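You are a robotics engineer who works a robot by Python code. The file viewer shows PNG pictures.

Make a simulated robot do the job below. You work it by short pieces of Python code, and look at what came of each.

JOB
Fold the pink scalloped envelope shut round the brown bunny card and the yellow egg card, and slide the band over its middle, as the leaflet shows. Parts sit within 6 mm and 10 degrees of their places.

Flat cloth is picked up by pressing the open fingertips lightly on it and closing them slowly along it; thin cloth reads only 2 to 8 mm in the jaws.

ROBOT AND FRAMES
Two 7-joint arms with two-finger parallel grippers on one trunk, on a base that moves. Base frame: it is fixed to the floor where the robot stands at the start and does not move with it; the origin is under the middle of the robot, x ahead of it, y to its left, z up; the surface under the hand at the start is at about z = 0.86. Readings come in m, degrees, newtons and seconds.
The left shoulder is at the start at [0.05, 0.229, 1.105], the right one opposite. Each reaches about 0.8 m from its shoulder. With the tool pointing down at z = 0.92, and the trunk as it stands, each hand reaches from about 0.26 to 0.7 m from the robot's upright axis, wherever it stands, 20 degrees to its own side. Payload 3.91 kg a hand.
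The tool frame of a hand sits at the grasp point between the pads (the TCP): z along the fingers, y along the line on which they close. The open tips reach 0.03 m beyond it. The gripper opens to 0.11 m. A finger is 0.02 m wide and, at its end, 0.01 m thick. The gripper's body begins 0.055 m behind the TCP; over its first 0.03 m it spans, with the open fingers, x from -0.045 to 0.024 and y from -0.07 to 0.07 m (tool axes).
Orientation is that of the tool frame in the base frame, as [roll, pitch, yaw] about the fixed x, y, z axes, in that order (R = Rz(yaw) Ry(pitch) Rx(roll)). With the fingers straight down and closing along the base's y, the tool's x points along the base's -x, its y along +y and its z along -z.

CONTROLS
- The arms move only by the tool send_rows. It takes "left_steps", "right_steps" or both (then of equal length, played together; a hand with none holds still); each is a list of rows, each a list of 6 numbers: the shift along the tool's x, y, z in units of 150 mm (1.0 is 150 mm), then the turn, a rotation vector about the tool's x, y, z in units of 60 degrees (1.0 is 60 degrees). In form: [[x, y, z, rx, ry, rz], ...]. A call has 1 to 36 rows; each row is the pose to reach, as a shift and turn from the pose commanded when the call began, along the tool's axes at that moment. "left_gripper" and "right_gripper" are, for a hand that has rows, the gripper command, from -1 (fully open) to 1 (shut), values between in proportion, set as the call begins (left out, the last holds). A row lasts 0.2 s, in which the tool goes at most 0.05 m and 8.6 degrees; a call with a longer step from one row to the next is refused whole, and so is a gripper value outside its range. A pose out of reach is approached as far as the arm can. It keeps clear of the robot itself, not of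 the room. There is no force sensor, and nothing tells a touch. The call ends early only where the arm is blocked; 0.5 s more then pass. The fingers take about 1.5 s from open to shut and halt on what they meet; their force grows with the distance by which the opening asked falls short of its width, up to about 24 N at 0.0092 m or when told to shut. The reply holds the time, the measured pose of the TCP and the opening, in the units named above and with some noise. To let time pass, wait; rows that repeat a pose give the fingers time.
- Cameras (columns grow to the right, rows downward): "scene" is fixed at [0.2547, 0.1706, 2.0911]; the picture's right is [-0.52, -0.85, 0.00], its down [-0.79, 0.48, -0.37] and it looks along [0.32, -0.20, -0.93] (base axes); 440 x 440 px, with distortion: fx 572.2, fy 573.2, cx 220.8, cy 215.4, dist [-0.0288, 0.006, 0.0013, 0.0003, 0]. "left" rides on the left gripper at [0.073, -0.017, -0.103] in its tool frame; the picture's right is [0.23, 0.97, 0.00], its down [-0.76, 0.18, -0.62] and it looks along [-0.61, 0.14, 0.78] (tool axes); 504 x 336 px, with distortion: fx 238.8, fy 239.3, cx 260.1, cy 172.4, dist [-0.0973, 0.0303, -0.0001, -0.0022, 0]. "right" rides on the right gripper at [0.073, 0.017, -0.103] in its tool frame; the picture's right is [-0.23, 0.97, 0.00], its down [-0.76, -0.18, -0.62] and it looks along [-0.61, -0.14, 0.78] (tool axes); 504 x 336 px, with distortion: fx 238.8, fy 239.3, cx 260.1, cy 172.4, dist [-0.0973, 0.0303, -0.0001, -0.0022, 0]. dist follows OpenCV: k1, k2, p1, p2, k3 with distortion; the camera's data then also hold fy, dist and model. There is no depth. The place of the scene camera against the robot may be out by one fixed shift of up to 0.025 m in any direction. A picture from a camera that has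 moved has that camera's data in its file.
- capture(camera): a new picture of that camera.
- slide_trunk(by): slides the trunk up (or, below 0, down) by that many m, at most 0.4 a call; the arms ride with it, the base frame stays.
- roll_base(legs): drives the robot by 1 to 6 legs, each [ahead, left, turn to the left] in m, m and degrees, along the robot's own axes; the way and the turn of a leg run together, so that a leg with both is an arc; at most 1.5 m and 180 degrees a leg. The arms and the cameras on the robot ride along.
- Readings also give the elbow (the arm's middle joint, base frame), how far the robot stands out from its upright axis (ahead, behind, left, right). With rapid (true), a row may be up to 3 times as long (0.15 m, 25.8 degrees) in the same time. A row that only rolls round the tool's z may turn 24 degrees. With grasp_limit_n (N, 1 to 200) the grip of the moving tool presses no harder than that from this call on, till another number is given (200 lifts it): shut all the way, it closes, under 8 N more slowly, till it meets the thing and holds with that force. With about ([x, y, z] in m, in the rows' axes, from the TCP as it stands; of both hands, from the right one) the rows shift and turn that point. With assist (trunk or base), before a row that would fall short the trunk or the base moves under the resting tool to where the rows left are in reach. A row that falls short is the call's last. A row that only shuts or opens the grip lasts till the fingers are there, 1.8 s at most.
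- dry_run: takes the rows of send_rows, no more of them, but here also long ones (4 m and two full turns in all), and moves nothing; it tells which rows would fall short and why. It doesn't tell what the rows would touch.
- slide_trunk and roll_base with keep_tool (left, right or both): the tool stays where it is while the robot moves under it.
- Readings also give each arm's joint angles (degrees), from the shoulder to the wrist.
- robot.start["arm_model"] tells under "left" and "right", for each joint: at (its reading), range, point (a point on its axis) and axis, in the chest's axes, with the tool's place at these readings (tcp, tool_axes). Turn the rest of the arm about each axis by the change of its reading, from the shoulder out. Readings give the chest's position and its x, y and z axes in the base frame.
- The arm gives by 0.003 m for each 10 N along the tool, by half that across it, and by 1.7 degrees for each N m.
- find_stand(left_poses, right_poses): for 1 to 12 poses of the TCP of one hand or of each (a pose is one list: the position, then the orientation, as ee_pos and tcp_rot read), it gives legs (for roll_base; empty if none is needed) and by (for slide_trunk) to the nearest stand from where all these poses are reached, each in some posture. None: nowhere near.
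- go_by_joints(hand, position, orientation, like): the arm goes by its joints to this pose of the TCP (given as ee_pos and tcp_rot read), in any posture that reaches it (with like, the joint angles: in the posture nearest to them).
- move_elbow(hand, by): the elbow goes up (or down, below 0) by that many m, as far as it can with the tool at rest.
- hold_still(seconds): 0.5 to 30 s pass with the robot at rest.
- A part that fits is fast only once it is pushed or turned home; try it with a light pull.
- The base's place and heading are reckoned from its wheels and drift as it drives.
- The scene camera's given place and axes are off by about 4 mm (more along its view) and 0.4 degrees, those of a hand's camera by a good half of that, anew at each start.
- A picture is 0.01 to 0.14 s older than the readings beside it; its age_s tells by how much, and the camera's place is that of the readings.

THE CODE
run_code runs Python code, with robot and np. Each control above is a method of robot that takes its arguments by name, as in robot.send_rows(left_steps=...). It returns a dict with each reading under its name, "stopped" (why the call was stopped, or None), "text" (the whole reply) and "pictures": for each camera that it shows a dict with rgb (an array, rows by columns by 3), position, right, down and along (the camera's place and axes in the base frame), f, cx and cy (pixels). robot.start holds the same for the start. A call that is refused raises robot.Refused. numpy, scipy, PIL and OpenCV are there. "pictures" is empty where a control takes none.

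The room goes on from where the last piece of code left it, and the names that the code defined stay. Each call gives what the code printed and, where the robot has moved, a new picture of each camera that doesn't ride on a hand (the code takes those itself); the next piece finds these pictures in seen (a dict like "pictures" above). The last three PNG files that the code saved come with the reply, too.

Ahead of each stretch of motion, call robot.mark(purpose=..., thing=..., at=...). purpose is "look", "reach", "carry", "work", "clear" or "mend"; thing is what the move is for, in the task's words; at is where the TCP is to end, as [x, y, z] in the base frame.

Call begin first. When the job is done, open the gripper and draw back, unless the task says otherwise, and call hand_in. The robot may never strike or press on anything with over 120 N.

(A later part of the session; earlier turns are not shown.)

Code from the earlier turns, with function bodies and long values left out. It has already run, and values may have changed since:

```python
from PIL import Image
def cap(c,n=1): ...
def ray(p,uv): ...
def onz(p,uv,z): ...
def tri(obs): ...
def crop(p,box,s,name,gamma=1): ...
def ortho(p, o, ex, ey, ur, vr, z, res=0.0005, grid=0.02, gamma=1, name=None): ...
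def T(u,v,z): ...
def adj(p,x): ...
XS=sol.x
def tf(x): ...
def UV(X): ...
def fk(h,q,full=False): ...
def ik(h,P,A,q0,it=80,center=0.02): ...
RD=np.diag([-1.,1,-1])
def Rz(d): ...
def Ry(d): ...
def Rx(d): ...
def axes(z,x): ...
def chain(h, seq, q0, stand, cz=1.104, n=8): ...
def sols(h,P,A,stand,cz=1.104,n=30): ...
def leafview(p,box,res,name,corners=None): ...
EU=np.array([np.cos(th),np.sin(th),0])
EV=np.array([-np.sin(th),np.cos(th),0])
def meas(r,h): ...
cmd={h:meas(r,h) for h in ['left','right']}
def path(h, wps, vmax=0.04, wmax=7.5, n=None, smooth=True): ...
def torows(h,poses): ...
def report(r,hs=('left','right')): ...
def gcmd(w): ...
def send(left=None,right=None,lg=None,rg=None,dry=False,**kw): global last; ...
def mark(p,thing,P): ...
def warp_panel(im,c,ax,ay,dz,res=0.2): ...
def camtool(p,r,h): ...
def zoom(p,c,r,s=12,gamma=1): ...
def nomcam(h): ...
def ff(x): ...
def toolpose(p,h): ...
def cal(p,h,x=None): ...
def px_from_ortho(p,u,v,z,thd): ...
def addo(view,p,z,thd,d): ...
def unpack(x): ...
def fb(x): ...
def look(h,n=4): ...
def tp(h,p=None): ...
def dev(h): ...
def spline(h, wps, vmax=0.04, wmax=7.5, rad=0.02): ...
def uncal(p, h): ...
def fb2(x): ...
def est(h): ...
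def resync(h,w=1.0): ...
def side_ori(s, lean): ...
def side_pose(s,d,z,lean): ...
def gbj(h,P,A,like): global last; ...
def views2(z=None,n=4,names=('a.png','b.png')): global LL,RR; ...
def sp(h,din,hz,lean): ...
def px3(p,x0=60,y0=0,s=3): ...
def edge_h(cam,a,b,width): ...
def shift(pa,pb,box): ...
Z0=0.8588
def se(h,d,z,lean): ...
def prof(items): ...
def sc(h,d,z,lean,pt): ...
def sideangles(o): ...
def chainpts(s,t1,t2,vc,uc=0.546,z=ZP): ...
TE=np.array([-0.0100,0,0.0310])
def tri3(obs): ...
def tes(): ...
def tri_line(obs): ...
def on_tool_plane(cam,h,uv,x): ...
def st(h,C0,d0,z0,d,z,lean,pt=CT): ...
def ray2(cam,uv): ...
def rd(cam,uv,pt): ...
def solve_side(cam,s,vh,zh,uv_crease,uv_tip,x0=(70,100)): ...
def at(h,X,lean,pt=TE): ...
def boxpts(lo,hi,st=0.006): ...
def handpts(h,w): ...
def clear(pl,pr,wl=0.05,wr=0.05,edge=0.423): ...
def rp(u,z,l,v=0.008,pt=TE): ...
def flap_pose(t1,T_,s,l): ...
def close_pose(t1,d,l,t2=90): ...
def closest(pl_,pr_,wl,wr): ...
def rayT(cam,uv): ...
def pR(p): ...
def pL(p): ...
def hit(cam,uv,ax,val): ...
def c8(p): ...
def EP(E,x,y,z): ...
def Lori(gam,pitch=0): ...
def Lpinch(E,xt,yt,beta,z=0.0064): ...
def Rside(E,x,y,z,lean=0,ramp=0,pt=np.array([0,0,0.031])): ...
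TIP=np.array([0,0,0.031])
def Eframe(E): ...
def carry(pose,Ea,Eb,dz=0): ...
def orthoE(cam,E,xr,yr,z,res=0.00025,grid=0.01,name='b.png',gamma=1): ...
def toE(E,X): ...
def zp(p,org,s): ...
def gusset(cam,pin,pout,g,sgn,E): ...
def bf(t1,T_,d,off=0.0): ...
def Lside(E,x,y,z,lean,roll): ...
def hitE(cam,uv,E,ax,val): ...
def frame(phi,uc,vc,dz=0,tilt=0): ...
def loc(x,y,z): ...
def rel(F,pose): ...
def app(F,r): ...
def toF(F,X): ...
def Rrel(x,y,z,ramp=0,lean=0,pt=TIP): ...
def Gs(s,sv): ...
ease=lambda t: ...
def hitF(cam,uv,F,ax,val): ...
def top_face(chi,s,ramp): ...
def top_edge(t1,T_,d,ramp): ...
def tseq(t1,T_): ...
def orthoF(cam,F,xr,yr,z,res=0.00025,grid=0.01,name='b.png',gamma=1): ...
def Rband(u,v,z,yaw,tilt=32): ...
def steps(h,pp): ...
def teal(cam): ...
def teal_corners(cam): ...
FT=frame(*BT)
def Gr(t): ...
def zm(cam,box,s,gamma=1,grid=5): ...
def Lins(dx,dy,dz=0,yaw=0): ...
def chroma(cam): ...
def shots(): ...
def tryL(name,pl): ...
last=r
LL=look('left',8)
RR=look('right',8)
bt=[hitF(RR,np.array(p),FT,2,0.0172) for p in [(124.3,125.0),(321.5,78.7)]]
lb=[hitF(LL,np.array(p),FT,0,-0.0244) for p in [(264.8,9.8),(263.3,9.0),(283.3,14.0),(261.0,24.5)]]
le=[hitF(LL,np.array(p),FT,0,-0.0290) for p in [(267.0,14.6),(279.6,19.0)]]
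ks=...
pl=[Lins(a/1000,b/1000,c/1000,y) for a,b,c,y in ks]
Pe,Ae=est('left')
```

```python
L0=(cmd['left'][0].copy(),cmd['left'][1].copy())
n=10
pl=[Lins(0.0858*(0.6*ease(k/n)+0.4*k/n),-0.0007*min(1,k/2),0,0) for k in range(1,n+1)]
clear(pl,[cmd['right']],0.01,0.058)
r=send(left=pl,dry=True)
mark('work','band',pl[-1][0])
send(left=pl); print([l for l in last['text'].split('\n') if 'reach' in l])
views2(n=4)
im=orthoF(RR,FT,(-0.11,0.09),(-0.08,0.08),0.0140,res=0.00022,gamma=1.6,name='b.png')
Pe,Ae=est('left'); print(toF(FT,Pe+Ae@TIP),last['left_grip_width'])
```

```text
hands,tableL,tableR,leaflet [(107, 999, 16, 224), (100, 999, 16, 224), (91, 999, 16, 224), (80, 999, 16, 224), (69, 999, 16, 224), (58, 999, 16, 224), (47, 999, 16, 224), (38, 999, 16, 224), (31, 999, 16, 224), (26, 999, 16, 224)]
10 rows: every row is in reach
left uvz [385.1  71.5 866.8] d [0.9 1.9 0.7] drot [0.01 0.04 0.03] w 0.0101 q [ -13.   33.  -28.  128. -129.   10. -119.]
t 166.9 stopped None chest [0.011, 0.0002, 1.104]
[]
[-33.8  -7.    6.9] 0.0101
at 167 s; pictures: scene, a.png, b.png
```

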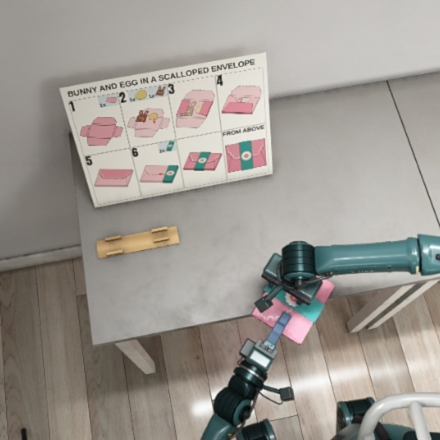

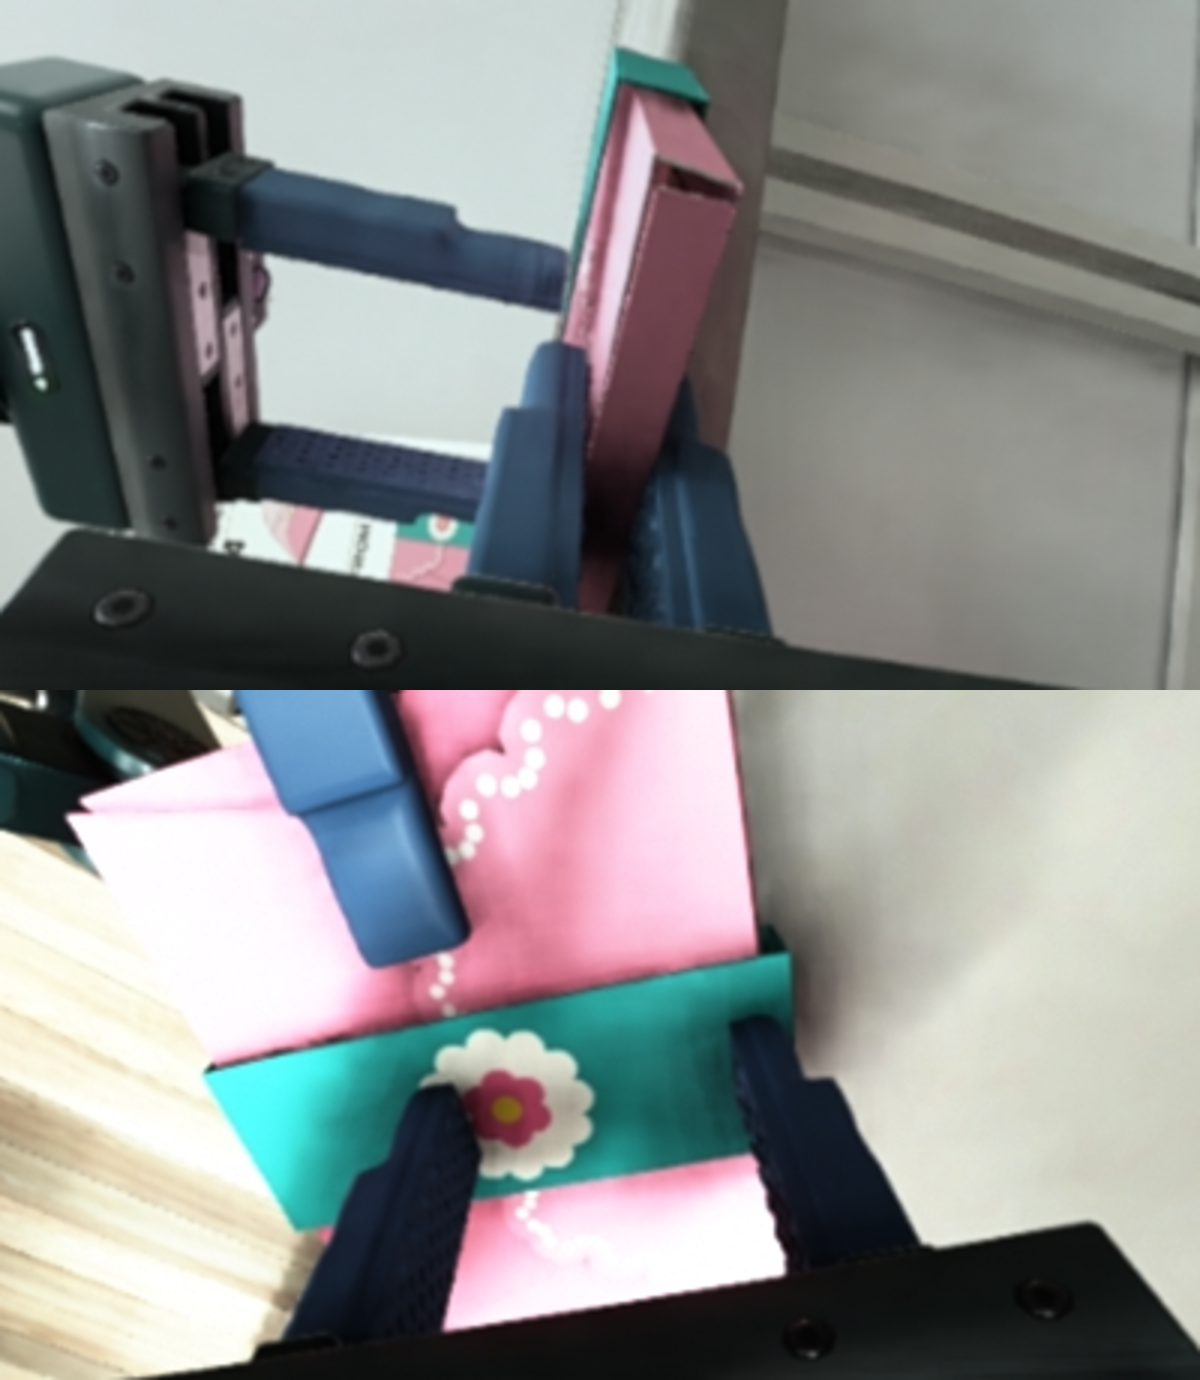

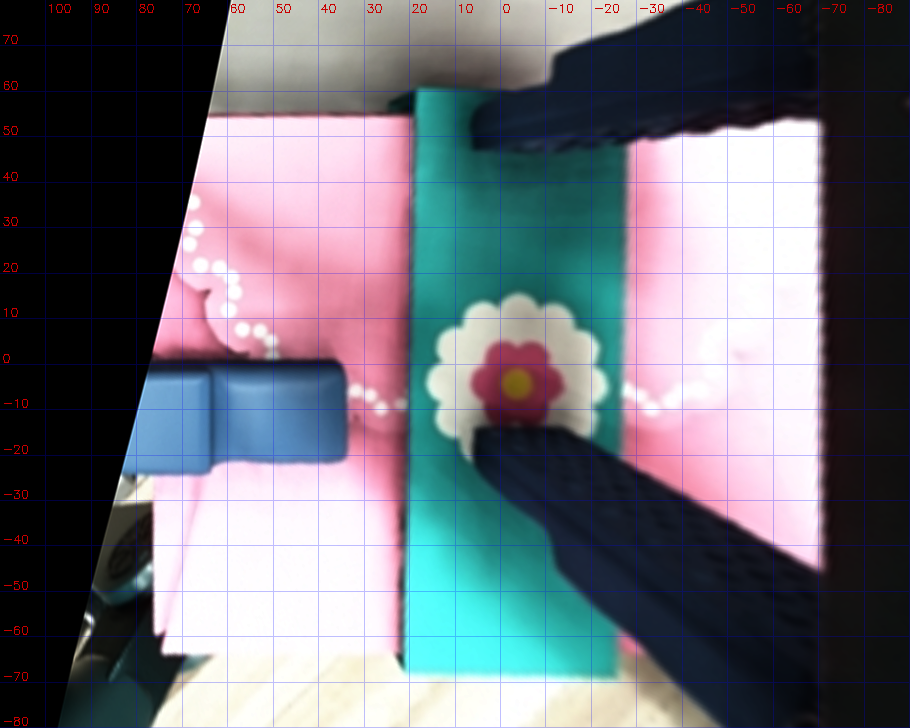

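```python
B=[hitF(RR,pR(p),FT,2,0.0175) for p in [(203,1073),(790,952),(298,1230)]]; print('band',B,'flower',hitF(RR,pR((507,1110)),FT,2,0.0178))
print('env left corner',hitF(RR,pR((66,815)),FT,2,0.0142),'side wall',[hitF(RR,pR(p),FT,2,0.013) for p in [(82,804),(250,742)]])
print('notch',hitF(RR,pR((500,750)),FT,2,0.014))
S=adj(cap('scene',4),XS)
im=orthoF(S,FT,(-0.12,0.12),(-0.10,0.10),0.015,res=0.00025,grid=0.01,name='b.png')
```

```text
band [array([-22.6, -64.9,  17.5]), array([-19.7,  60.2,  17.5]), array([ 23. , -65.8,  17.5])] flower [ 1.7 -3.3 17.8]
env left corner [-74.5 -63.4  14.2] side wall [array([-75.3, -60.2,  13. ]), array([-76.1, -25.5,  13. ])]
notch [-64.3  15.8  14. ]
at 167 s; pictures: b.png
```

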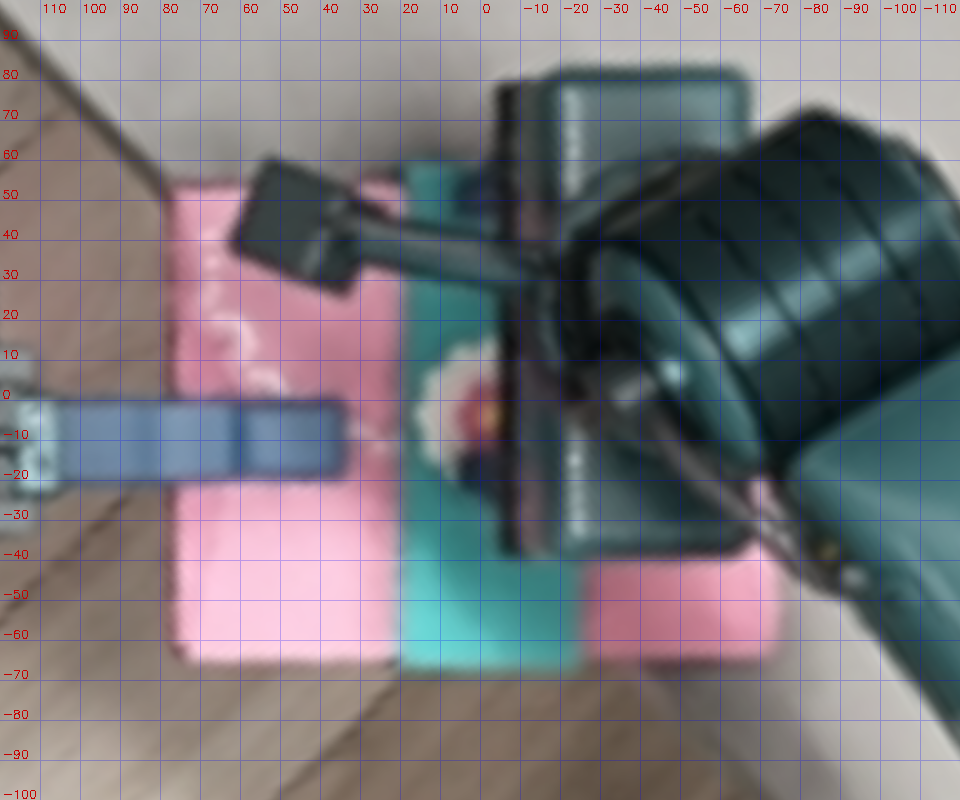

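```python
L0=(cmd['left'][0].copy(),cmd['left'][1].copy()); P,A=cmd['right']
pr=[(P-[0,0,0.0015],A)]*3
pl=[L0,Lins(0.0012,-0.0003),Lins(0.0022,-0.0005)]
mark('work','band',pl[-1][0])
send(left=pl,right=pr)
views2(n=3)
for h in ('left','right'):
    Pe,Ae=est(h); print(h,toF(FT,Pe+Ae@TIP))
im=orthoF(RR,FT,(-0.11,0.09),(-0.08,0.08),0.0160,res=0.00022,gamma=1.6,name='b.png')
```

```text
left uvz [385.   69.1 867. ] d [-0.5  1.5  0.9] drot [-0.06  0.11  0.03] w 0.0101 q [ -13.   32.  -28.  128. -129.   10. -119.]
right uvz [449.7  41.9 907.6] d [-1.1  1.3  3.3] drot [-0.14 -0.14  0.2 ] w 0.0575 q [ 104.    6. -108.   86.  -75.   75.  -58.]
t 167.8 stopped None chest [0.0107, 0.0002, 1.104]
left [-31.3  -8.2   8.6]
right [ 1.4 17.7 18. ]
at 168 s; pictures: scene, a.png, b.png
```

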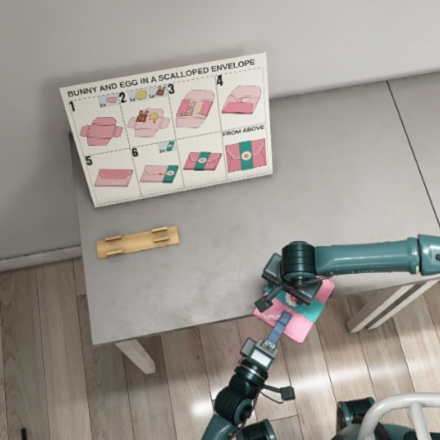

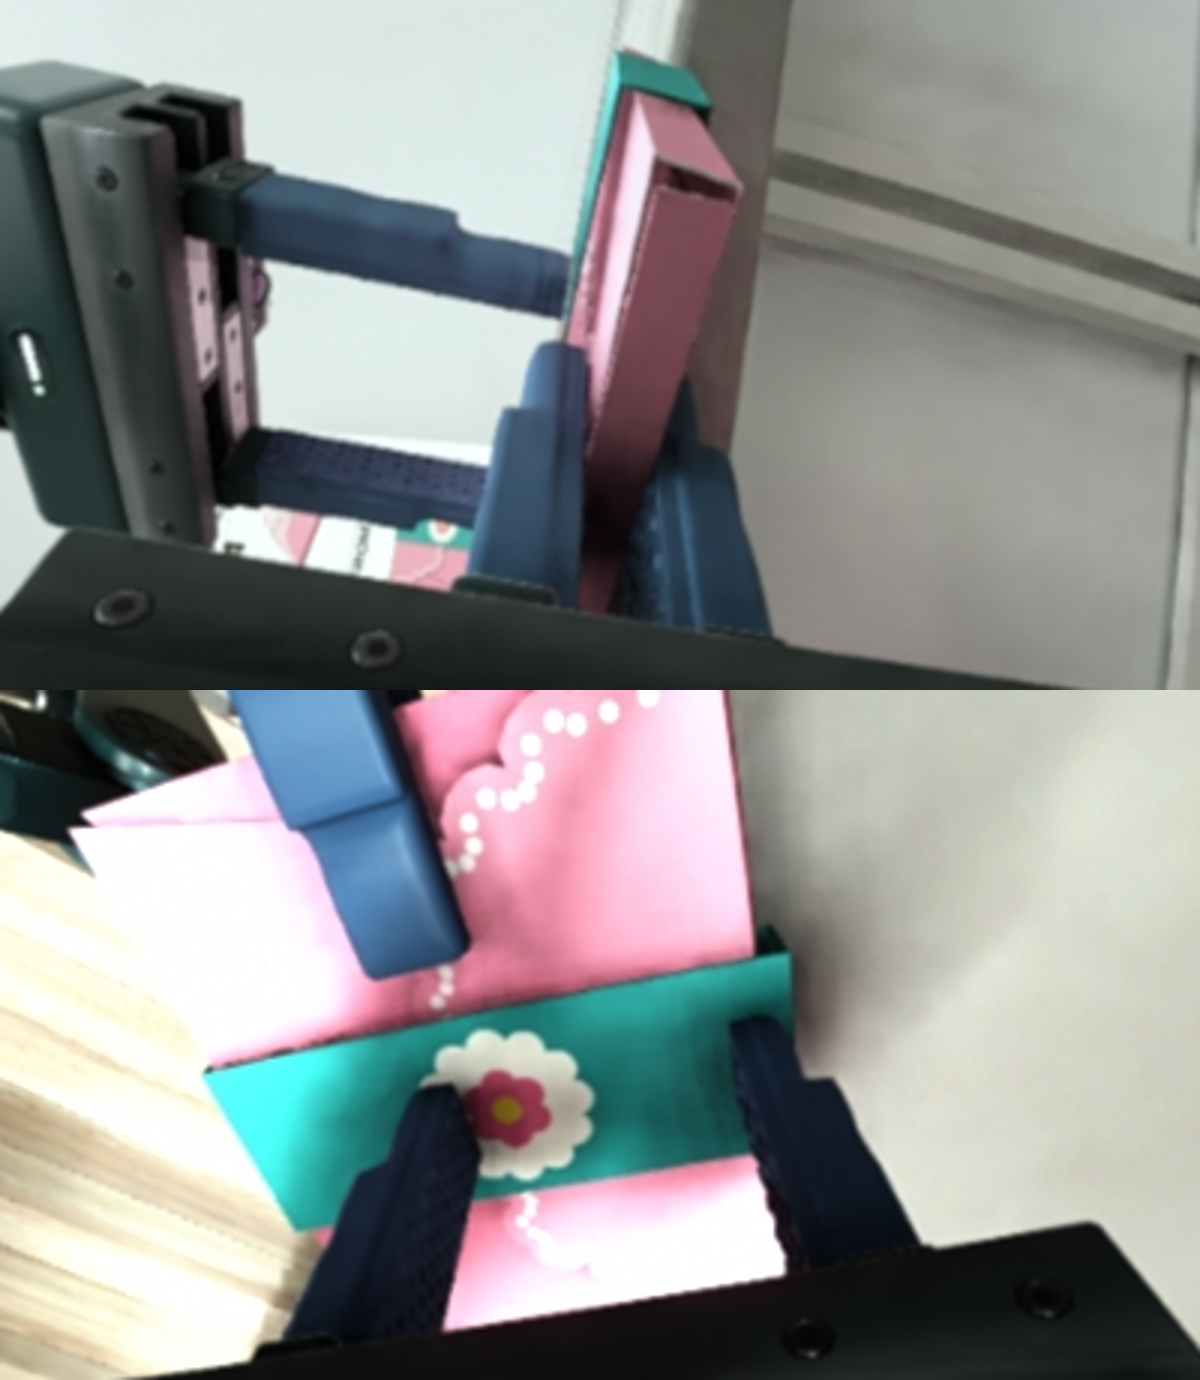

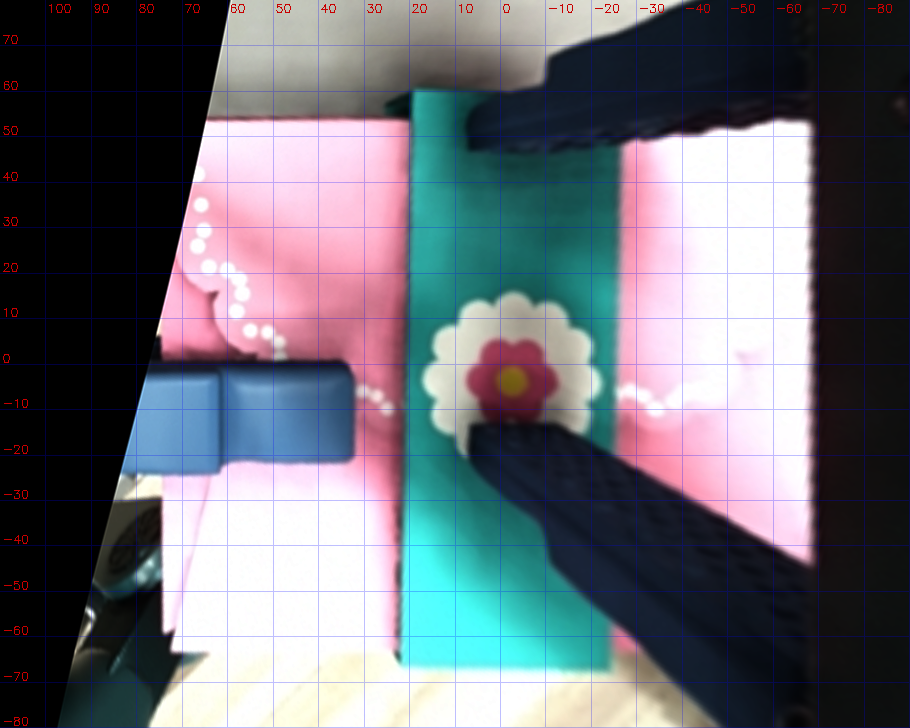

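```python
L0=(cmd['left'][0].copy(),cmd['left'][1].copy())
pl=[L0]+[Lins(-d,0) for d in (0.012,0.035,0.060,0.078,0.085)]
r=send(left=pl,dry=True)
mark('clear','pink scalloped envelope',pl[-1][0])
send(left=pl,lg=0.032); print([l for l in last['text'].split('\n') if 'reach' in l])
views2(n=3)
im=orthoF(RR,FT,(-0.11,0.09),(-0.08,0.08),0.0160,res=0.00022,gamma=1.6,name='b.png')
```

```text
6 rows: every row is in reach
left uvz [326.2 127.3 867.8] d [ 0.8 -0.5  1.7] drot [0.01 0.04 0.03] w 0.0322 q [ -27.   54.  -26.  134. -125.   -9. -117.]
t 170.0 stopped None chest [0.0108, 0.0002, 1.104]
[]
at 170 s; pictures: scene, a.png, b.png
```

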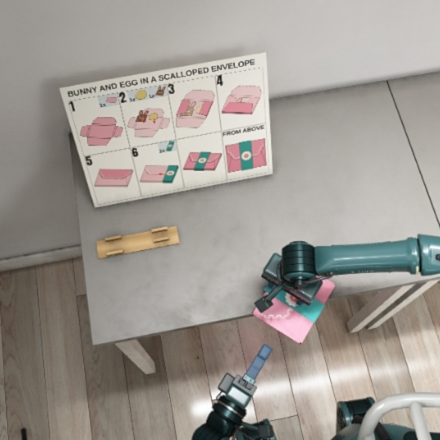

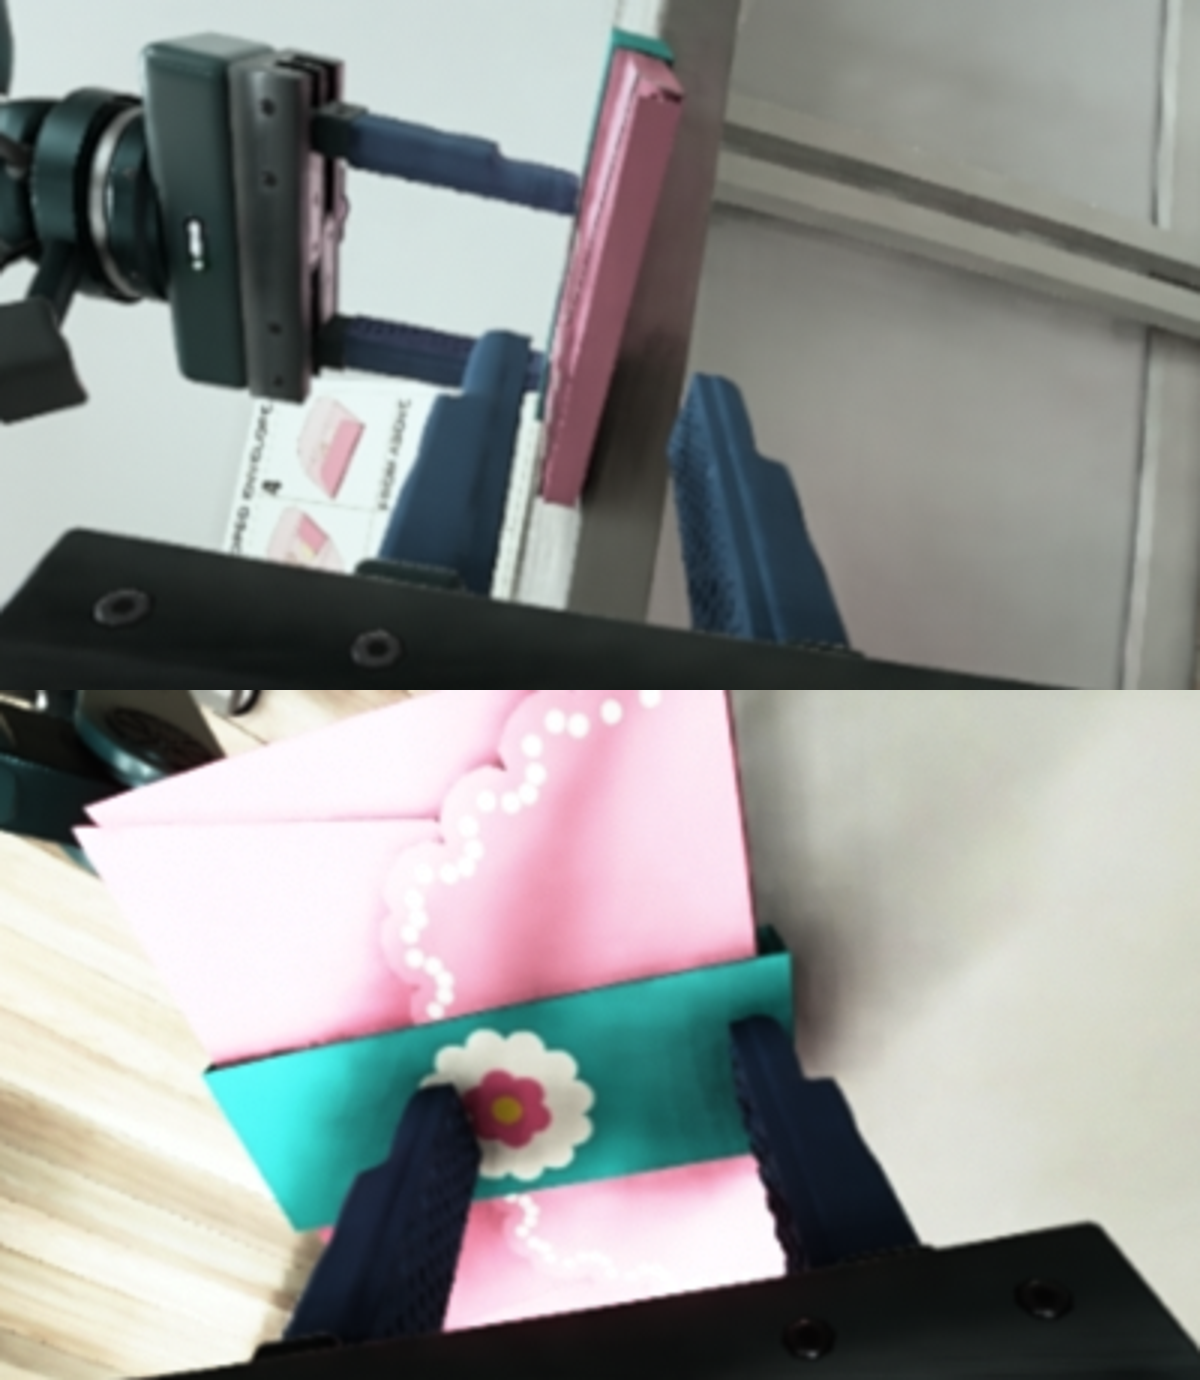

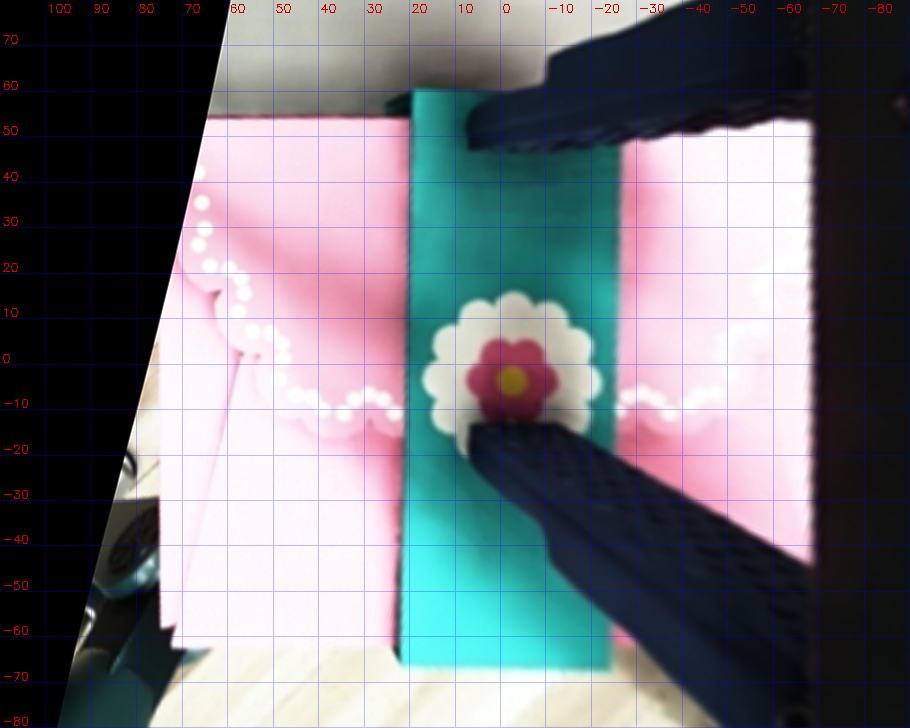

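```python
C0=FT[0]+FT[1]@loc(0.0018,-0.0033,0); G_0=np.array([44.0,C0[0],C0[1]]); G_1=np.array([0.0,0.547,0.008])
relR=rel(frame(*G_0),cmd['right'])
def dragpose(s):
    g=G_0+(G_1-G_0)*s; g[0]=G_0[0]+(G_1[0]-G_0[0])*s**1.15; return app(frame(*g),relR)
allp=[dragpose(s) for s in np.linspace(0.05,1,15)]
clear([cmd['left']],allp[::3],0.032,0.058)
r=send(right=allp,dry=True)
pr=[dragpose(s) for s in (0.04,0.12,0.21,0.29,0.34)]
mark('carry','pink scalloped envelope',dragpose(1)[0])
send(right=pr)
views2(n=2)
```

```text
hands,tableL,tableR,leaflet [(112, 999, 15, 218), (128, 999, 15, 195), (142, 999, 15, 172), (154, 999, 15, 150), (170, 999, 15, 130)]
15 rows: every row is in reach
right uvz [490.6  31.6 907.8] d [-1.1  1.1  3.5] drot [0.08 0.05 0.42] w 0.0575 q [ 102.    5. -108.   77.  -74.   76.  -54.]
t 171.4 stopped None chest [0.0106, 0.0003, 1.104]
at 171 s; pictures: scene, a.png
```

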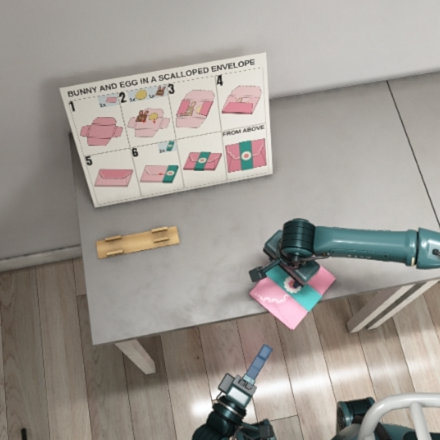

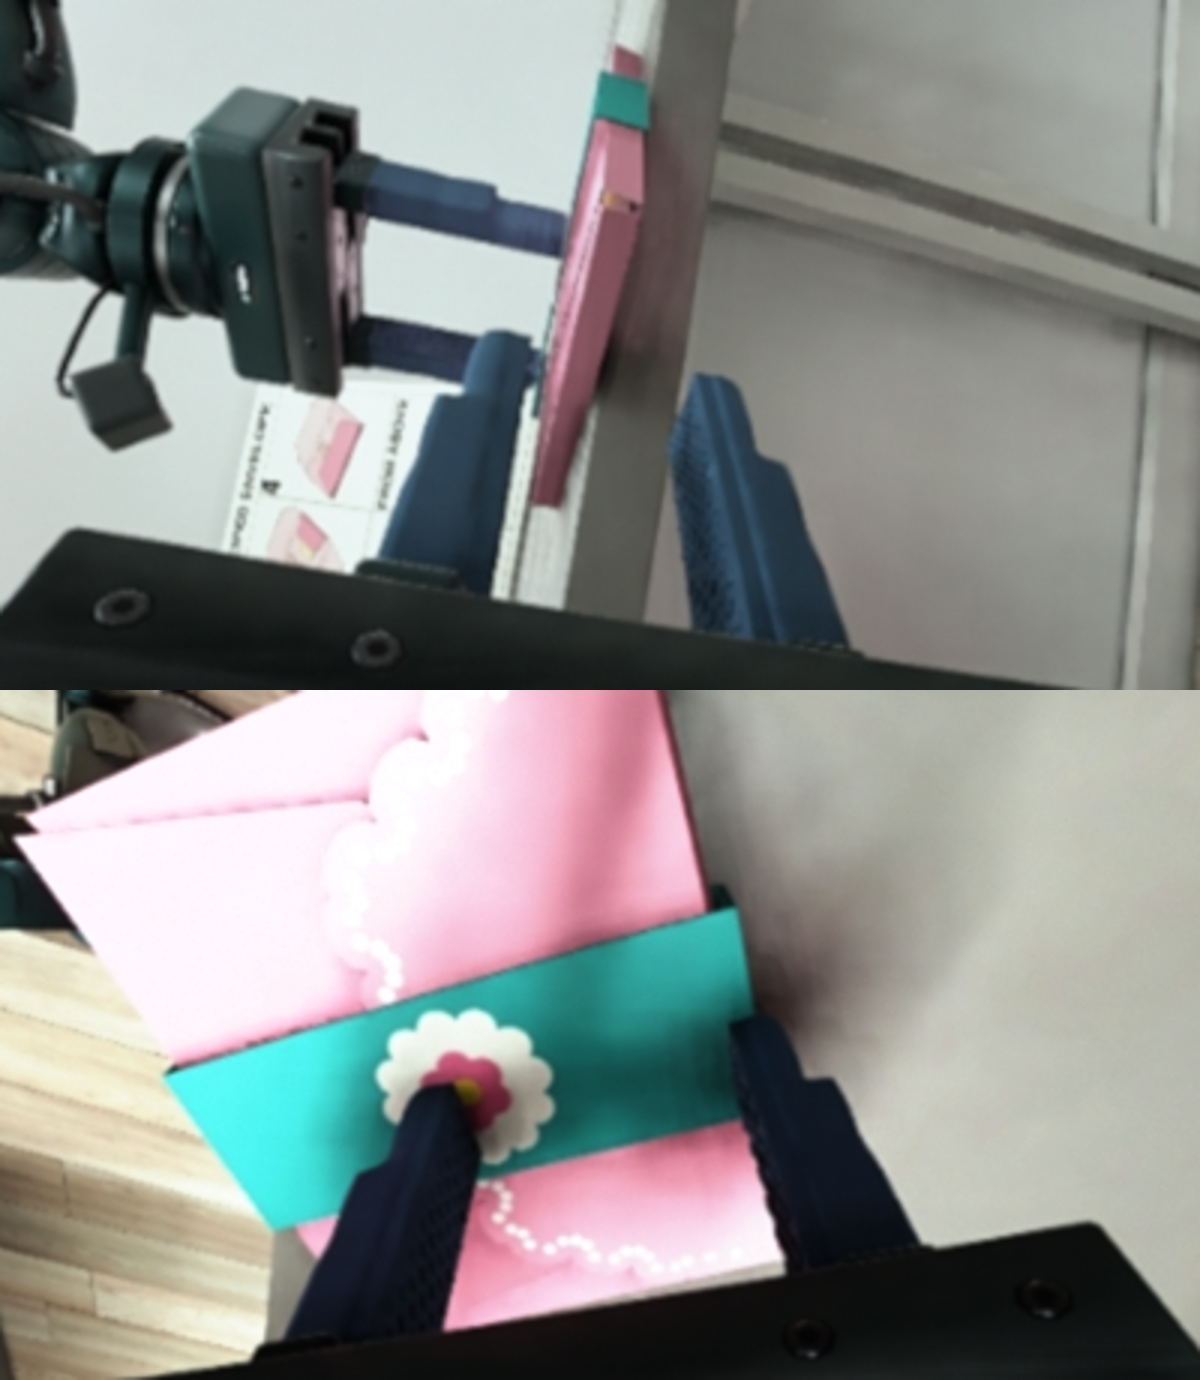

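```python
b=[hit(RR,pR(p),2,Z0+0.0175) for p in [(165,1076),(737,908),(276,1231)]]
fl=hit(RR,pR((466,1091)),2,Z0+0.0178); d=b[1]-b[0]; phi=np.degrees(np.arctan2(d[1],d[0])); print(phi,np.round(fl*1000,1),np.linalg.norm(d))
G_0=np.array([phi,fl[0],fl[1]]); F0=frame(*G_0)
print('env left corner',hitF(RR,pR((14,839)),F0,2,0.0142),'hand',toF(F0,cmd['right'][0]+cmd['right'][1]@TIP))
P,A=cmd['right']; zc=(P+A@TIP)[2]-Z0
relR=Rrel(-0.001,-0.004,zc+0.0005)
G_1=np.array([-4.0,0.563,0.008])
pr=[(P+[0,0,0.0068],A)]
mid=app(F0,Rrel(-0.001,-0.004,zc+0.0072))
pr+=path('right',[pr[0],mid],vmax=0.016,smooth=False)[-2:]+[app(F0,Rrel(-0.001,-0.004,zc+0.004)),app(F0,relR)]
def dragpose(s):
    g=G_0+(G_1-G_0)*s; return app(frame(*g),relR)
n=11
pr+=[dragpose(0.5*ease(k/n)+0.5*k/n) for k in range(1,n+1)]
for P_,A_ in pr: print(toF(F0,P_+A_@TIP),end=' ')
print(steps('right',pr))
r=send(right=pr,dry=True)
```

```text
35.26131117540154 [464.9  23.  876.6] 0.12482183728046478
env left corner [-71.6 -62.   14.2] hand [ 9.3 26.2 14.5]
[ 9.3 26.2 21.3] [ 4.2 11.1 21.5] [-1.  -4.  21.7] [-1.  -4.  18.5] [-1. -4. 15.] [ 2.7  0.  15. ] [ 7.6  5.4 15. ] [13.7 12.1 15. ] [20.7 19.7 15. ] [28.3 28.  15. ] [36.  36.5 15. ] [43.6 44.9 15. ] [50.6 52.6 15. ] [56.8 59.3 15. ] [61.8 64.9 15. ] [65.6 68.9 15. ] (np.float64(0.0159), np.float64(4.58))
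16 rows: every row is in reach
at 171 s; pictures: scene
```

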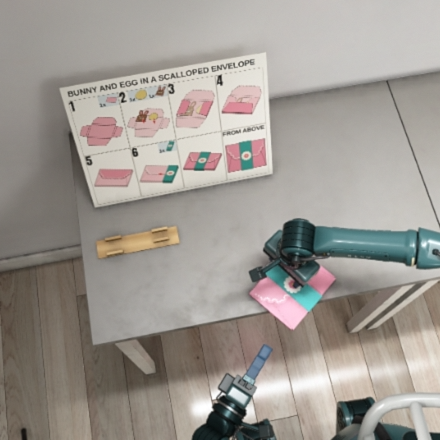

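```python
pr=[(P+[0,0,0.0050],A)]+pr
mark('carry','pink scalloped envelope',pr[-1][0])
send(right=pr)
views2(n=3)
```

```text
right uvz [558.3  10.5 907.6] d [-0.8  1.2  2.8] drot [0.01 0.1  0.2 ] w 0.058 q [ 100.    2. -110.   58.  -71.   79.  -33.]
t 175.1 stopped None chest [0.0107, 0.0002, 1.104]
at 175 s; pictures: scene, a.png
```

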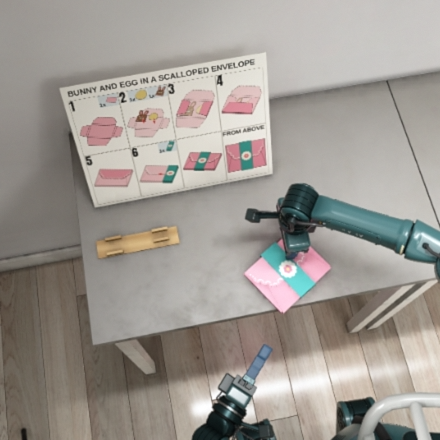

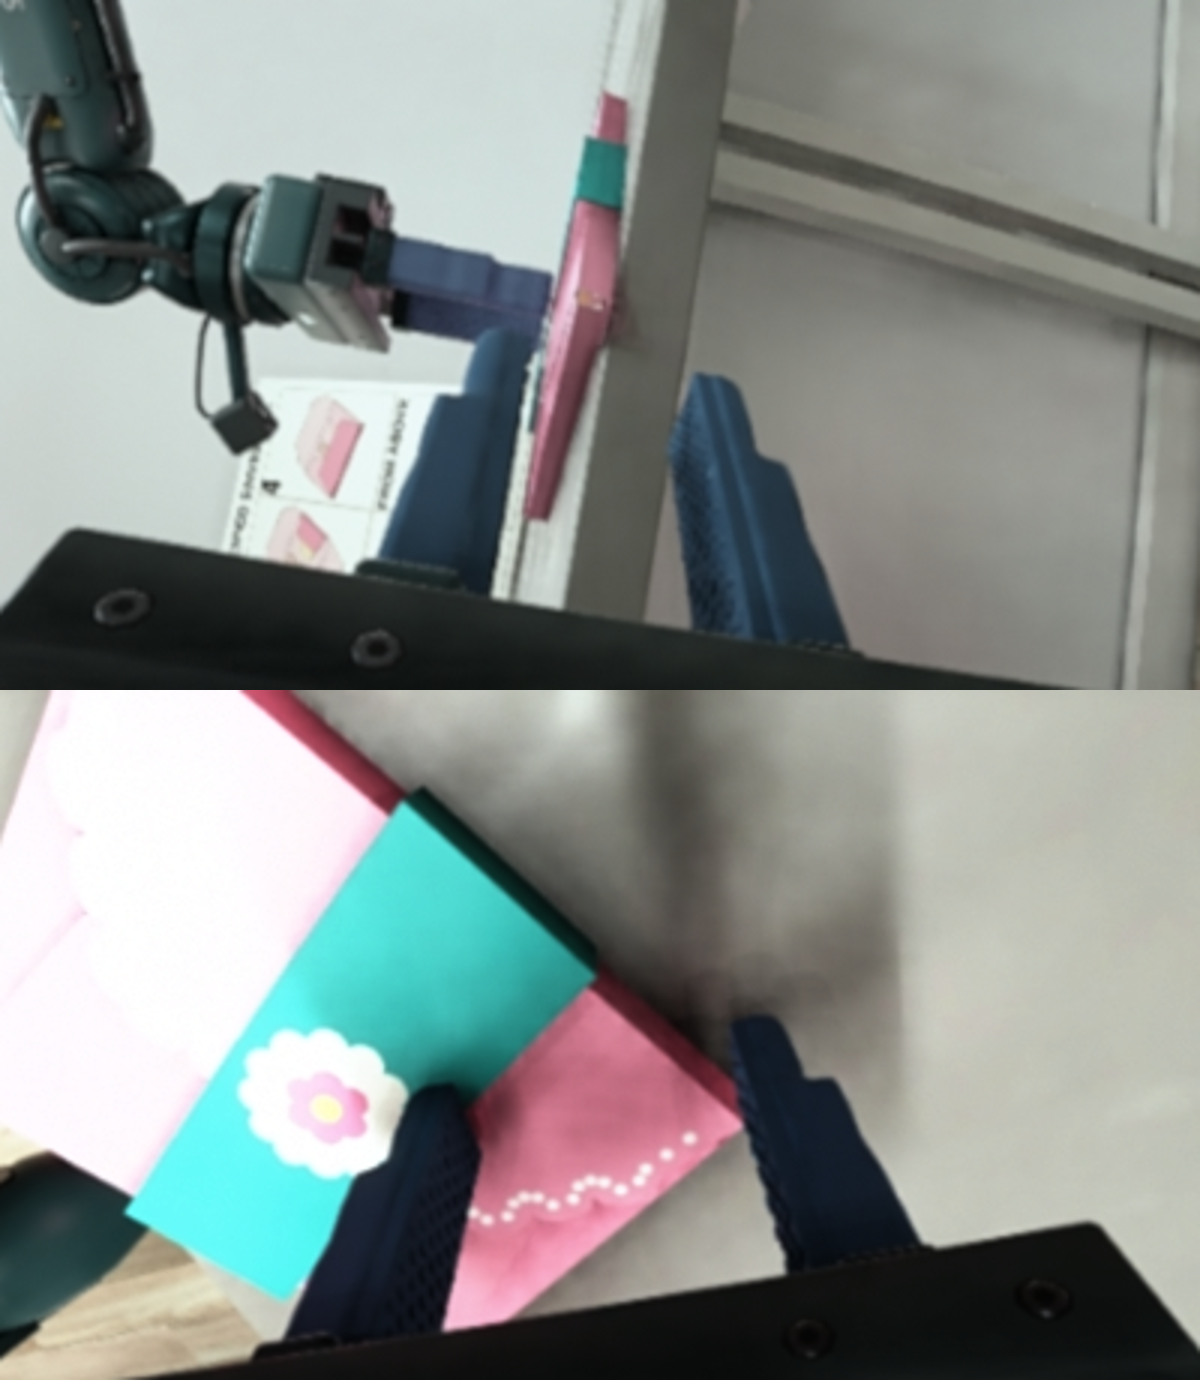

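```python
b=[hit(RR,pR(p),2,Z0+0.0175) for p in [(125,1215),(402,800),(597,978),(287,1300)]]
fl=hit(RR,pR((326,1107)),2,Z0+0.0178); d=(b[1]-b[0])+(b[2]-b[3]); phi=np.degrees(np.arctan2(d[1],d[0])); print(phi,np.round(fl*1000,1),np.round(np.mean(b,0)*1000,1))
G_0=np.array([phi,fl[0],fl[1]]); F0=frame(*G_0)
print('band',[toF(F0,x) for x in b]); print('env far right corner',hitF(RR,pR((743,1127)),F0,2,0.0145))
S=adj(cap('scene',4),XS)
im=orthoF(S,F0,(-0.11,0.11),(-0.09,0.09),0.015,res=0.00025,grid=0.01,name='b.png')
cp=F0[0]+F0[1]@loc(-0.060,-0.0615,0); print('contact',cp)
W=0.09
def fence(u,vl,z): # front face at u, inner edge of left finger at vl
    return np.array([u,vl-W/2,Z0+z])-RD@TE, RD.copy()
P,A=cmd['right']
u0=cp[0]-0.010
w=[(P+[0,0,0.016],A,0.012),(P+[-0.02,0,0.026],Rz(12)@A),fence(u0+0.01,cp[1]-0.002,0.036),fence(u0-0.002,cp[1]-0.002,0.02)+(0.018,),fence(u0,cp[1]-0.002,0.0048)+(0.008,)]
pa=spline('right',w,vmax=0.03,wmax=8,rad=0.008)
n=10
pb=[fence(u0+(0.503-u0)*s,cp[1]-0.002+0.020*s,0.0048) for s in [0.5*ease(k/n)+0.5*k/n for k in range(1,n+1)]]
pr=pa+pb
print(len(pa),steps('right',pr))
for P_,A_ in pa: print(toF(F0,P_+A_@np.array([-0.01,0.05,0.031])),toF(F0,P_+A_@np.array([-0.01,-0.05,0.031])))
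clear([cmd['left']],pr[::2],0.032,W)
r=send(right=pr,dry=True)
```

```text
29.387388864223443 [499.2  25.3 876.6] [499.   24.5 876.3]
band [array([-22.2, -64.2,  17.5]), array([-22.4,  62.2,  17.5]), array([23.6, 62. , 17.5]), array([ 23.4, -62.4,  17.5])]
env far right corner [72.3 58.9 14.5]
contact [0.41621305 0.04741212 0.8588    ]
17 (np.float64(0.015), np.float64(7.6))
[79.2 80.4 26.2] [24.1 -3.1 26.2]
[72.7 76.8 34.7] [ 24.3 -10.7  34.7]
[61.2 69.7 40.1] [ 24.7 -23.4  40.1]
[49.8 61.9 40.5] [ 26.  -35.2  40.5]
[38.2 53.2 40.1] [ 27.4 -46.2  40.1]
[26.3 43.7 39.6] [ 28.8 -56.3  39.6]
[14.3 33.3 39.1] [ 29.9 -65.5  39.1]
[ 2.2 21.9 38.7] [ 30.8 -73.9  38.7]
[-9.2 10.4 38.2] [ 31.2 -81.1  38.2]
[-21.   -2.6  37.8] [ 31.1 -88.   37.8]
[-32.5 -16.5  37.3] [ 30.4 -94.2  37.3]
[-43.6 -31.2  36.9] [ 29.1 -99.8  36.9]
[-54.2 -46.6  36.4] [  26.9 -105.    36.4]
[-63.4 -61.3  32.9] [  23.7 -110.4   32.9]
[-67.7 -69.1  20.9] [  19.4 -118.2   20.9]
[-68.  -69.6  12.4] [  19.1 -118.7   12.4]
[-67.5 -68.7   4.8] [  19.6 -117.8    4.8]
hands,tableL,tableR,leaflet [(169, 999, 26, 118), (161, 999, 40, 141), (157, 999, 40, 164), (153, 999, 39, 189), (141, 999, 38, 217), (112, 999, 37, 247), (80, 999, 36, 280), (58, 999, 107, 295), (57, 999, 91, 287), (65, 999, 91, 275), (79, 999, 5, 256), (99, 999, 5, 234), (113, 999, 5, 216), (117, 999, 5, 203)]
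27 rows: every row is in reach
at 175 s; pictures: scene, b.png
```

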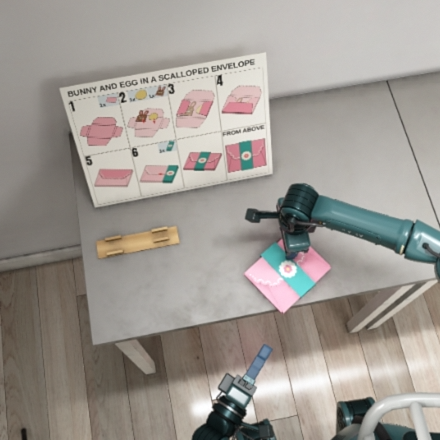

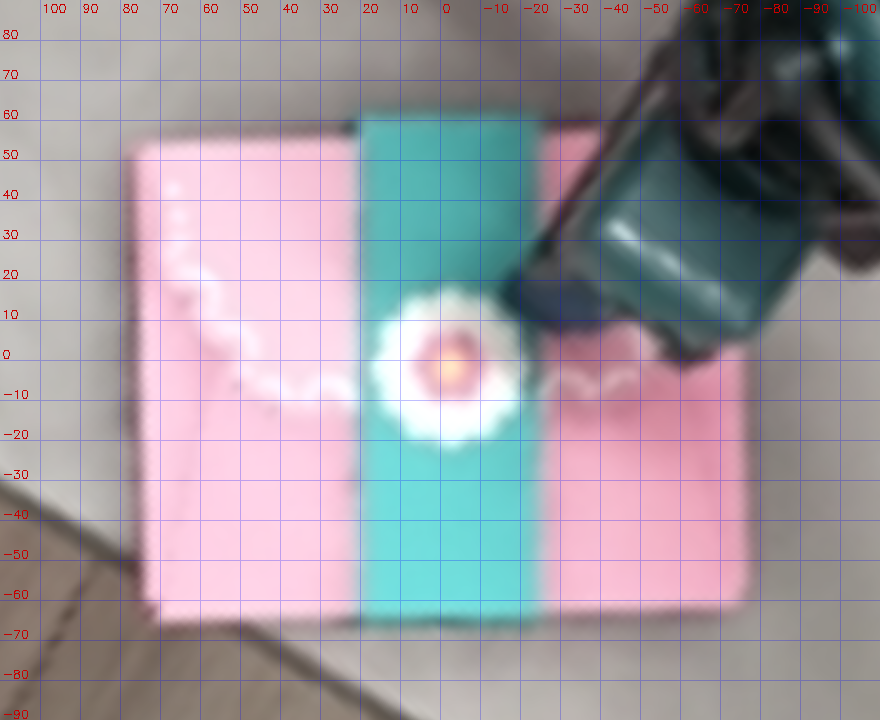

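```python
vl=cp[1]-0.015
w=[(P+[0,0,0.016],A,0.012),(P+[-0.02,0,0.026],Rz(12)@A),fence(u0+0.008,vl,0.036),fence(u0-0.002,vl,0.02)+(0.018,),fence(u0+0.001,vl,0.0048)+(0.008,)]
pa=spline('right',w,vmax=0.03,wmax=8,rad=0.008)
pb=[fence(u0+0.001+(0.503-u0)*s,vl+0.024*s,0.0048) for s in [0.5*ease(k/n)+0.5*k/n for k in range(1,n+1)]]
pr=pa+pb
for P_,A_ in pa[-5:]: print(toF(F0,P_+A_@np.array([-0.01,0.055,0.031])))
# lift first, so the fingers do not open while they still touch the band
r=send(right=pr,dry=True); print(steps('right',pr))
mark('reach','pink scalloped envelope',pa[-1][0])
send(right=pr[:2])
mark('carry','pink scalloped envelope',pr[-1][0])
send(right=pr[2:],rg=W)
views2(n=3); print([l for l in last['text'].split('\n') if 'reach' in l])
```

```text
[-48.7 -51.1  36.4]
[-57.3 -66.7  32.7]
[-60.9 -73.3  20.4]
[-60.8 -73.1  12.2]
[-60.1 -71.8   4.8]
27 rows: every row is in reach
(np.float64(0.0145), np.float64(7.6))
right uvz [551.4  10.3 925.2] d [-0.4  1.   0.7] drot [-0.2 -0.  -0.1] w 0.0574 q [ 103.    2. -110.   61.  -69.   79.  -36.]
t 175.9 stopped None chest [0.0111, 0.0002, 1.1041]
right uvz [494.2  12.1 896.2] d [0.2 0.7 1.6] drot [-0.1 -0.2  0.1] w 0.0897 q [  99.    9. -106.   80.  -79.   78. -112.]
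t 181.2 stopped None chest [0.0111, 0.0002, 1.1036]
[]
at 181 s; pictures: scene, a.png
```

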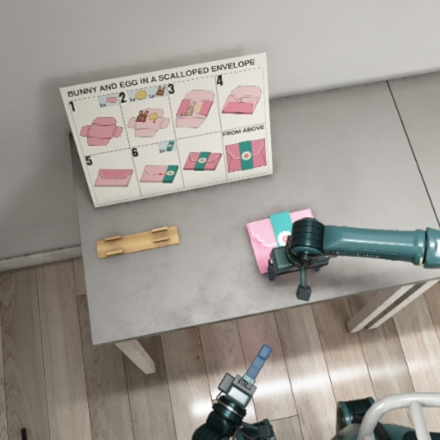

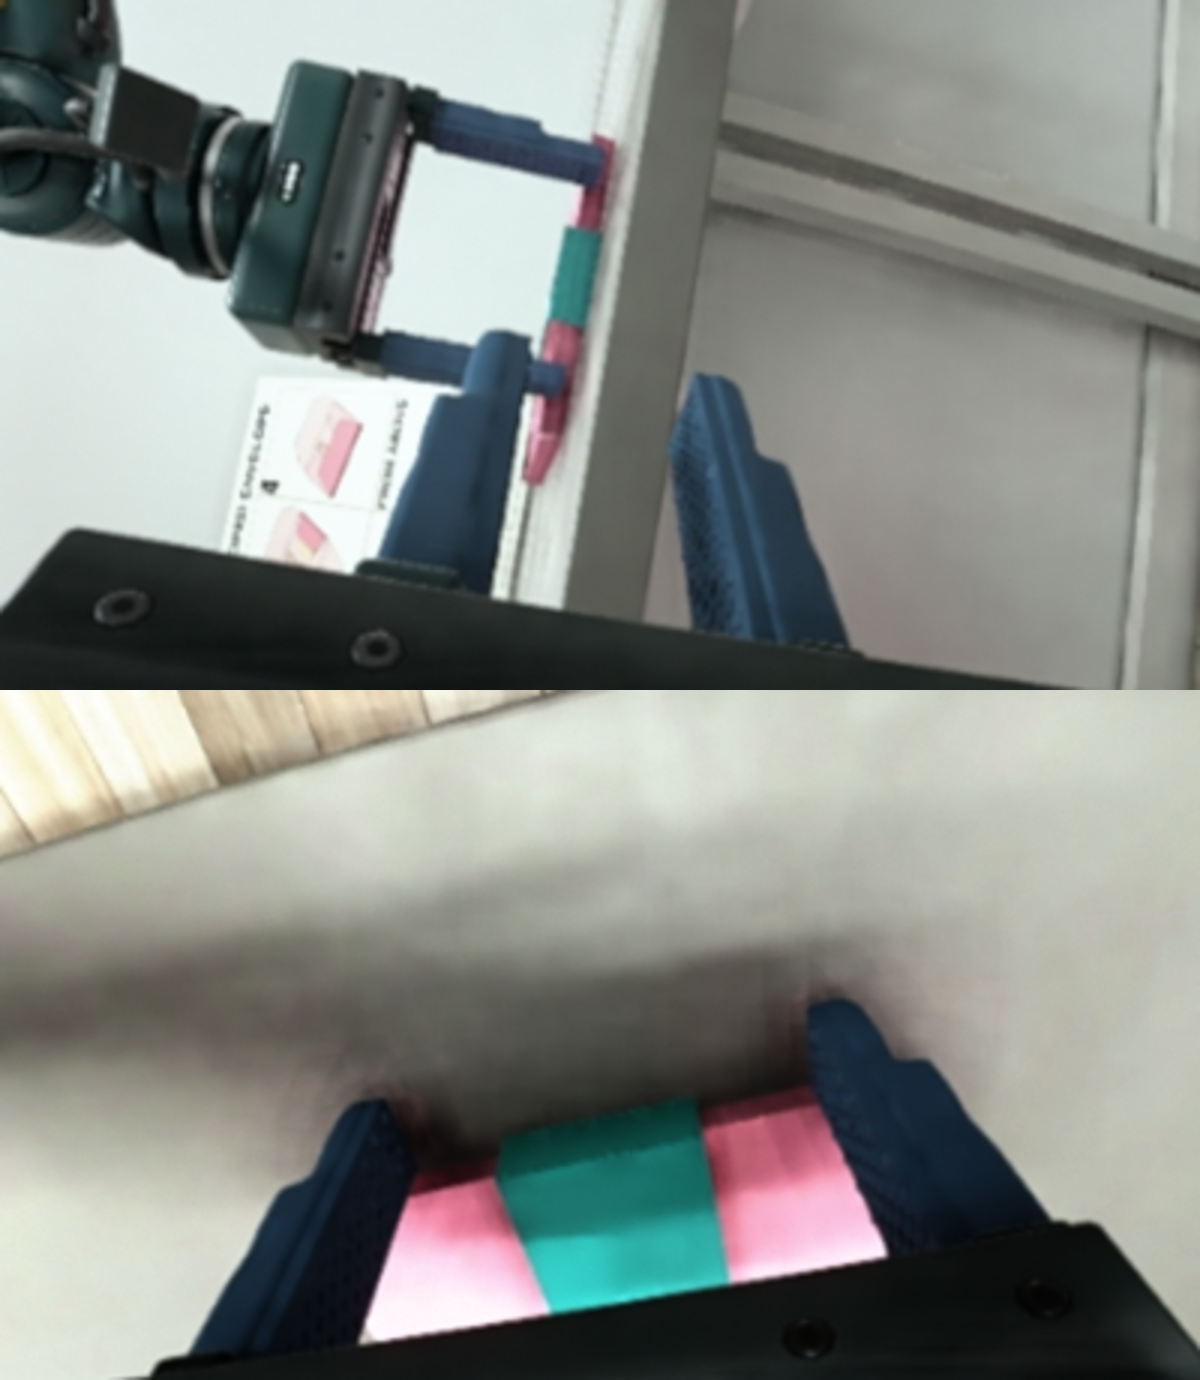

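```python
P,A=cmd['right']
end=Rband(0.455,-0.075,0.115,12,18)
pr=spline('right',[(P+[-0.014,0,0.004],A,0.012),(P+[-0.028,-0.01,0.045],A),end],vmax=0.035,rad=0.012)
clear([cmd['left']],pr,0.032,W); r=send(right=pr,dry=True)
mark('clear','pink scalloped envelope',end[0])
send(right=pr)
views2(n=4)
S=adj(cap('scene',8),XS)
im=ortho(S,[0,0],EU,EV,(0.47,0.66),(-0.10,0.12),Z0+0.016,res=0.00025,grid=0.01,name='b.png')
crop(S,(0,0,440,440),2,'s.png')
```

```text
hands,tableL,tableR,leaflet [(120, 999, 9, 213), (118, 999, 28, 232), (120, 999, 54, 253), (134, 999, 73, 269), (152, 999, 92, 285), (173, 999, 112, 320)]
6 rows: every row is in reach
right uvz [ 446.5  -76.4 1006.2] d [0.8 0.6 2.9] drot [-0.02  0.1   0.2 ] w 0.0897 q [ 115.   33. -102.  114.  -87.   77. -111.]
t 182.8 stopped None chest [0.0112, -0.0016, 1.1017]
at 183 s; pictures: scene, a.png, b.png, s.png
```

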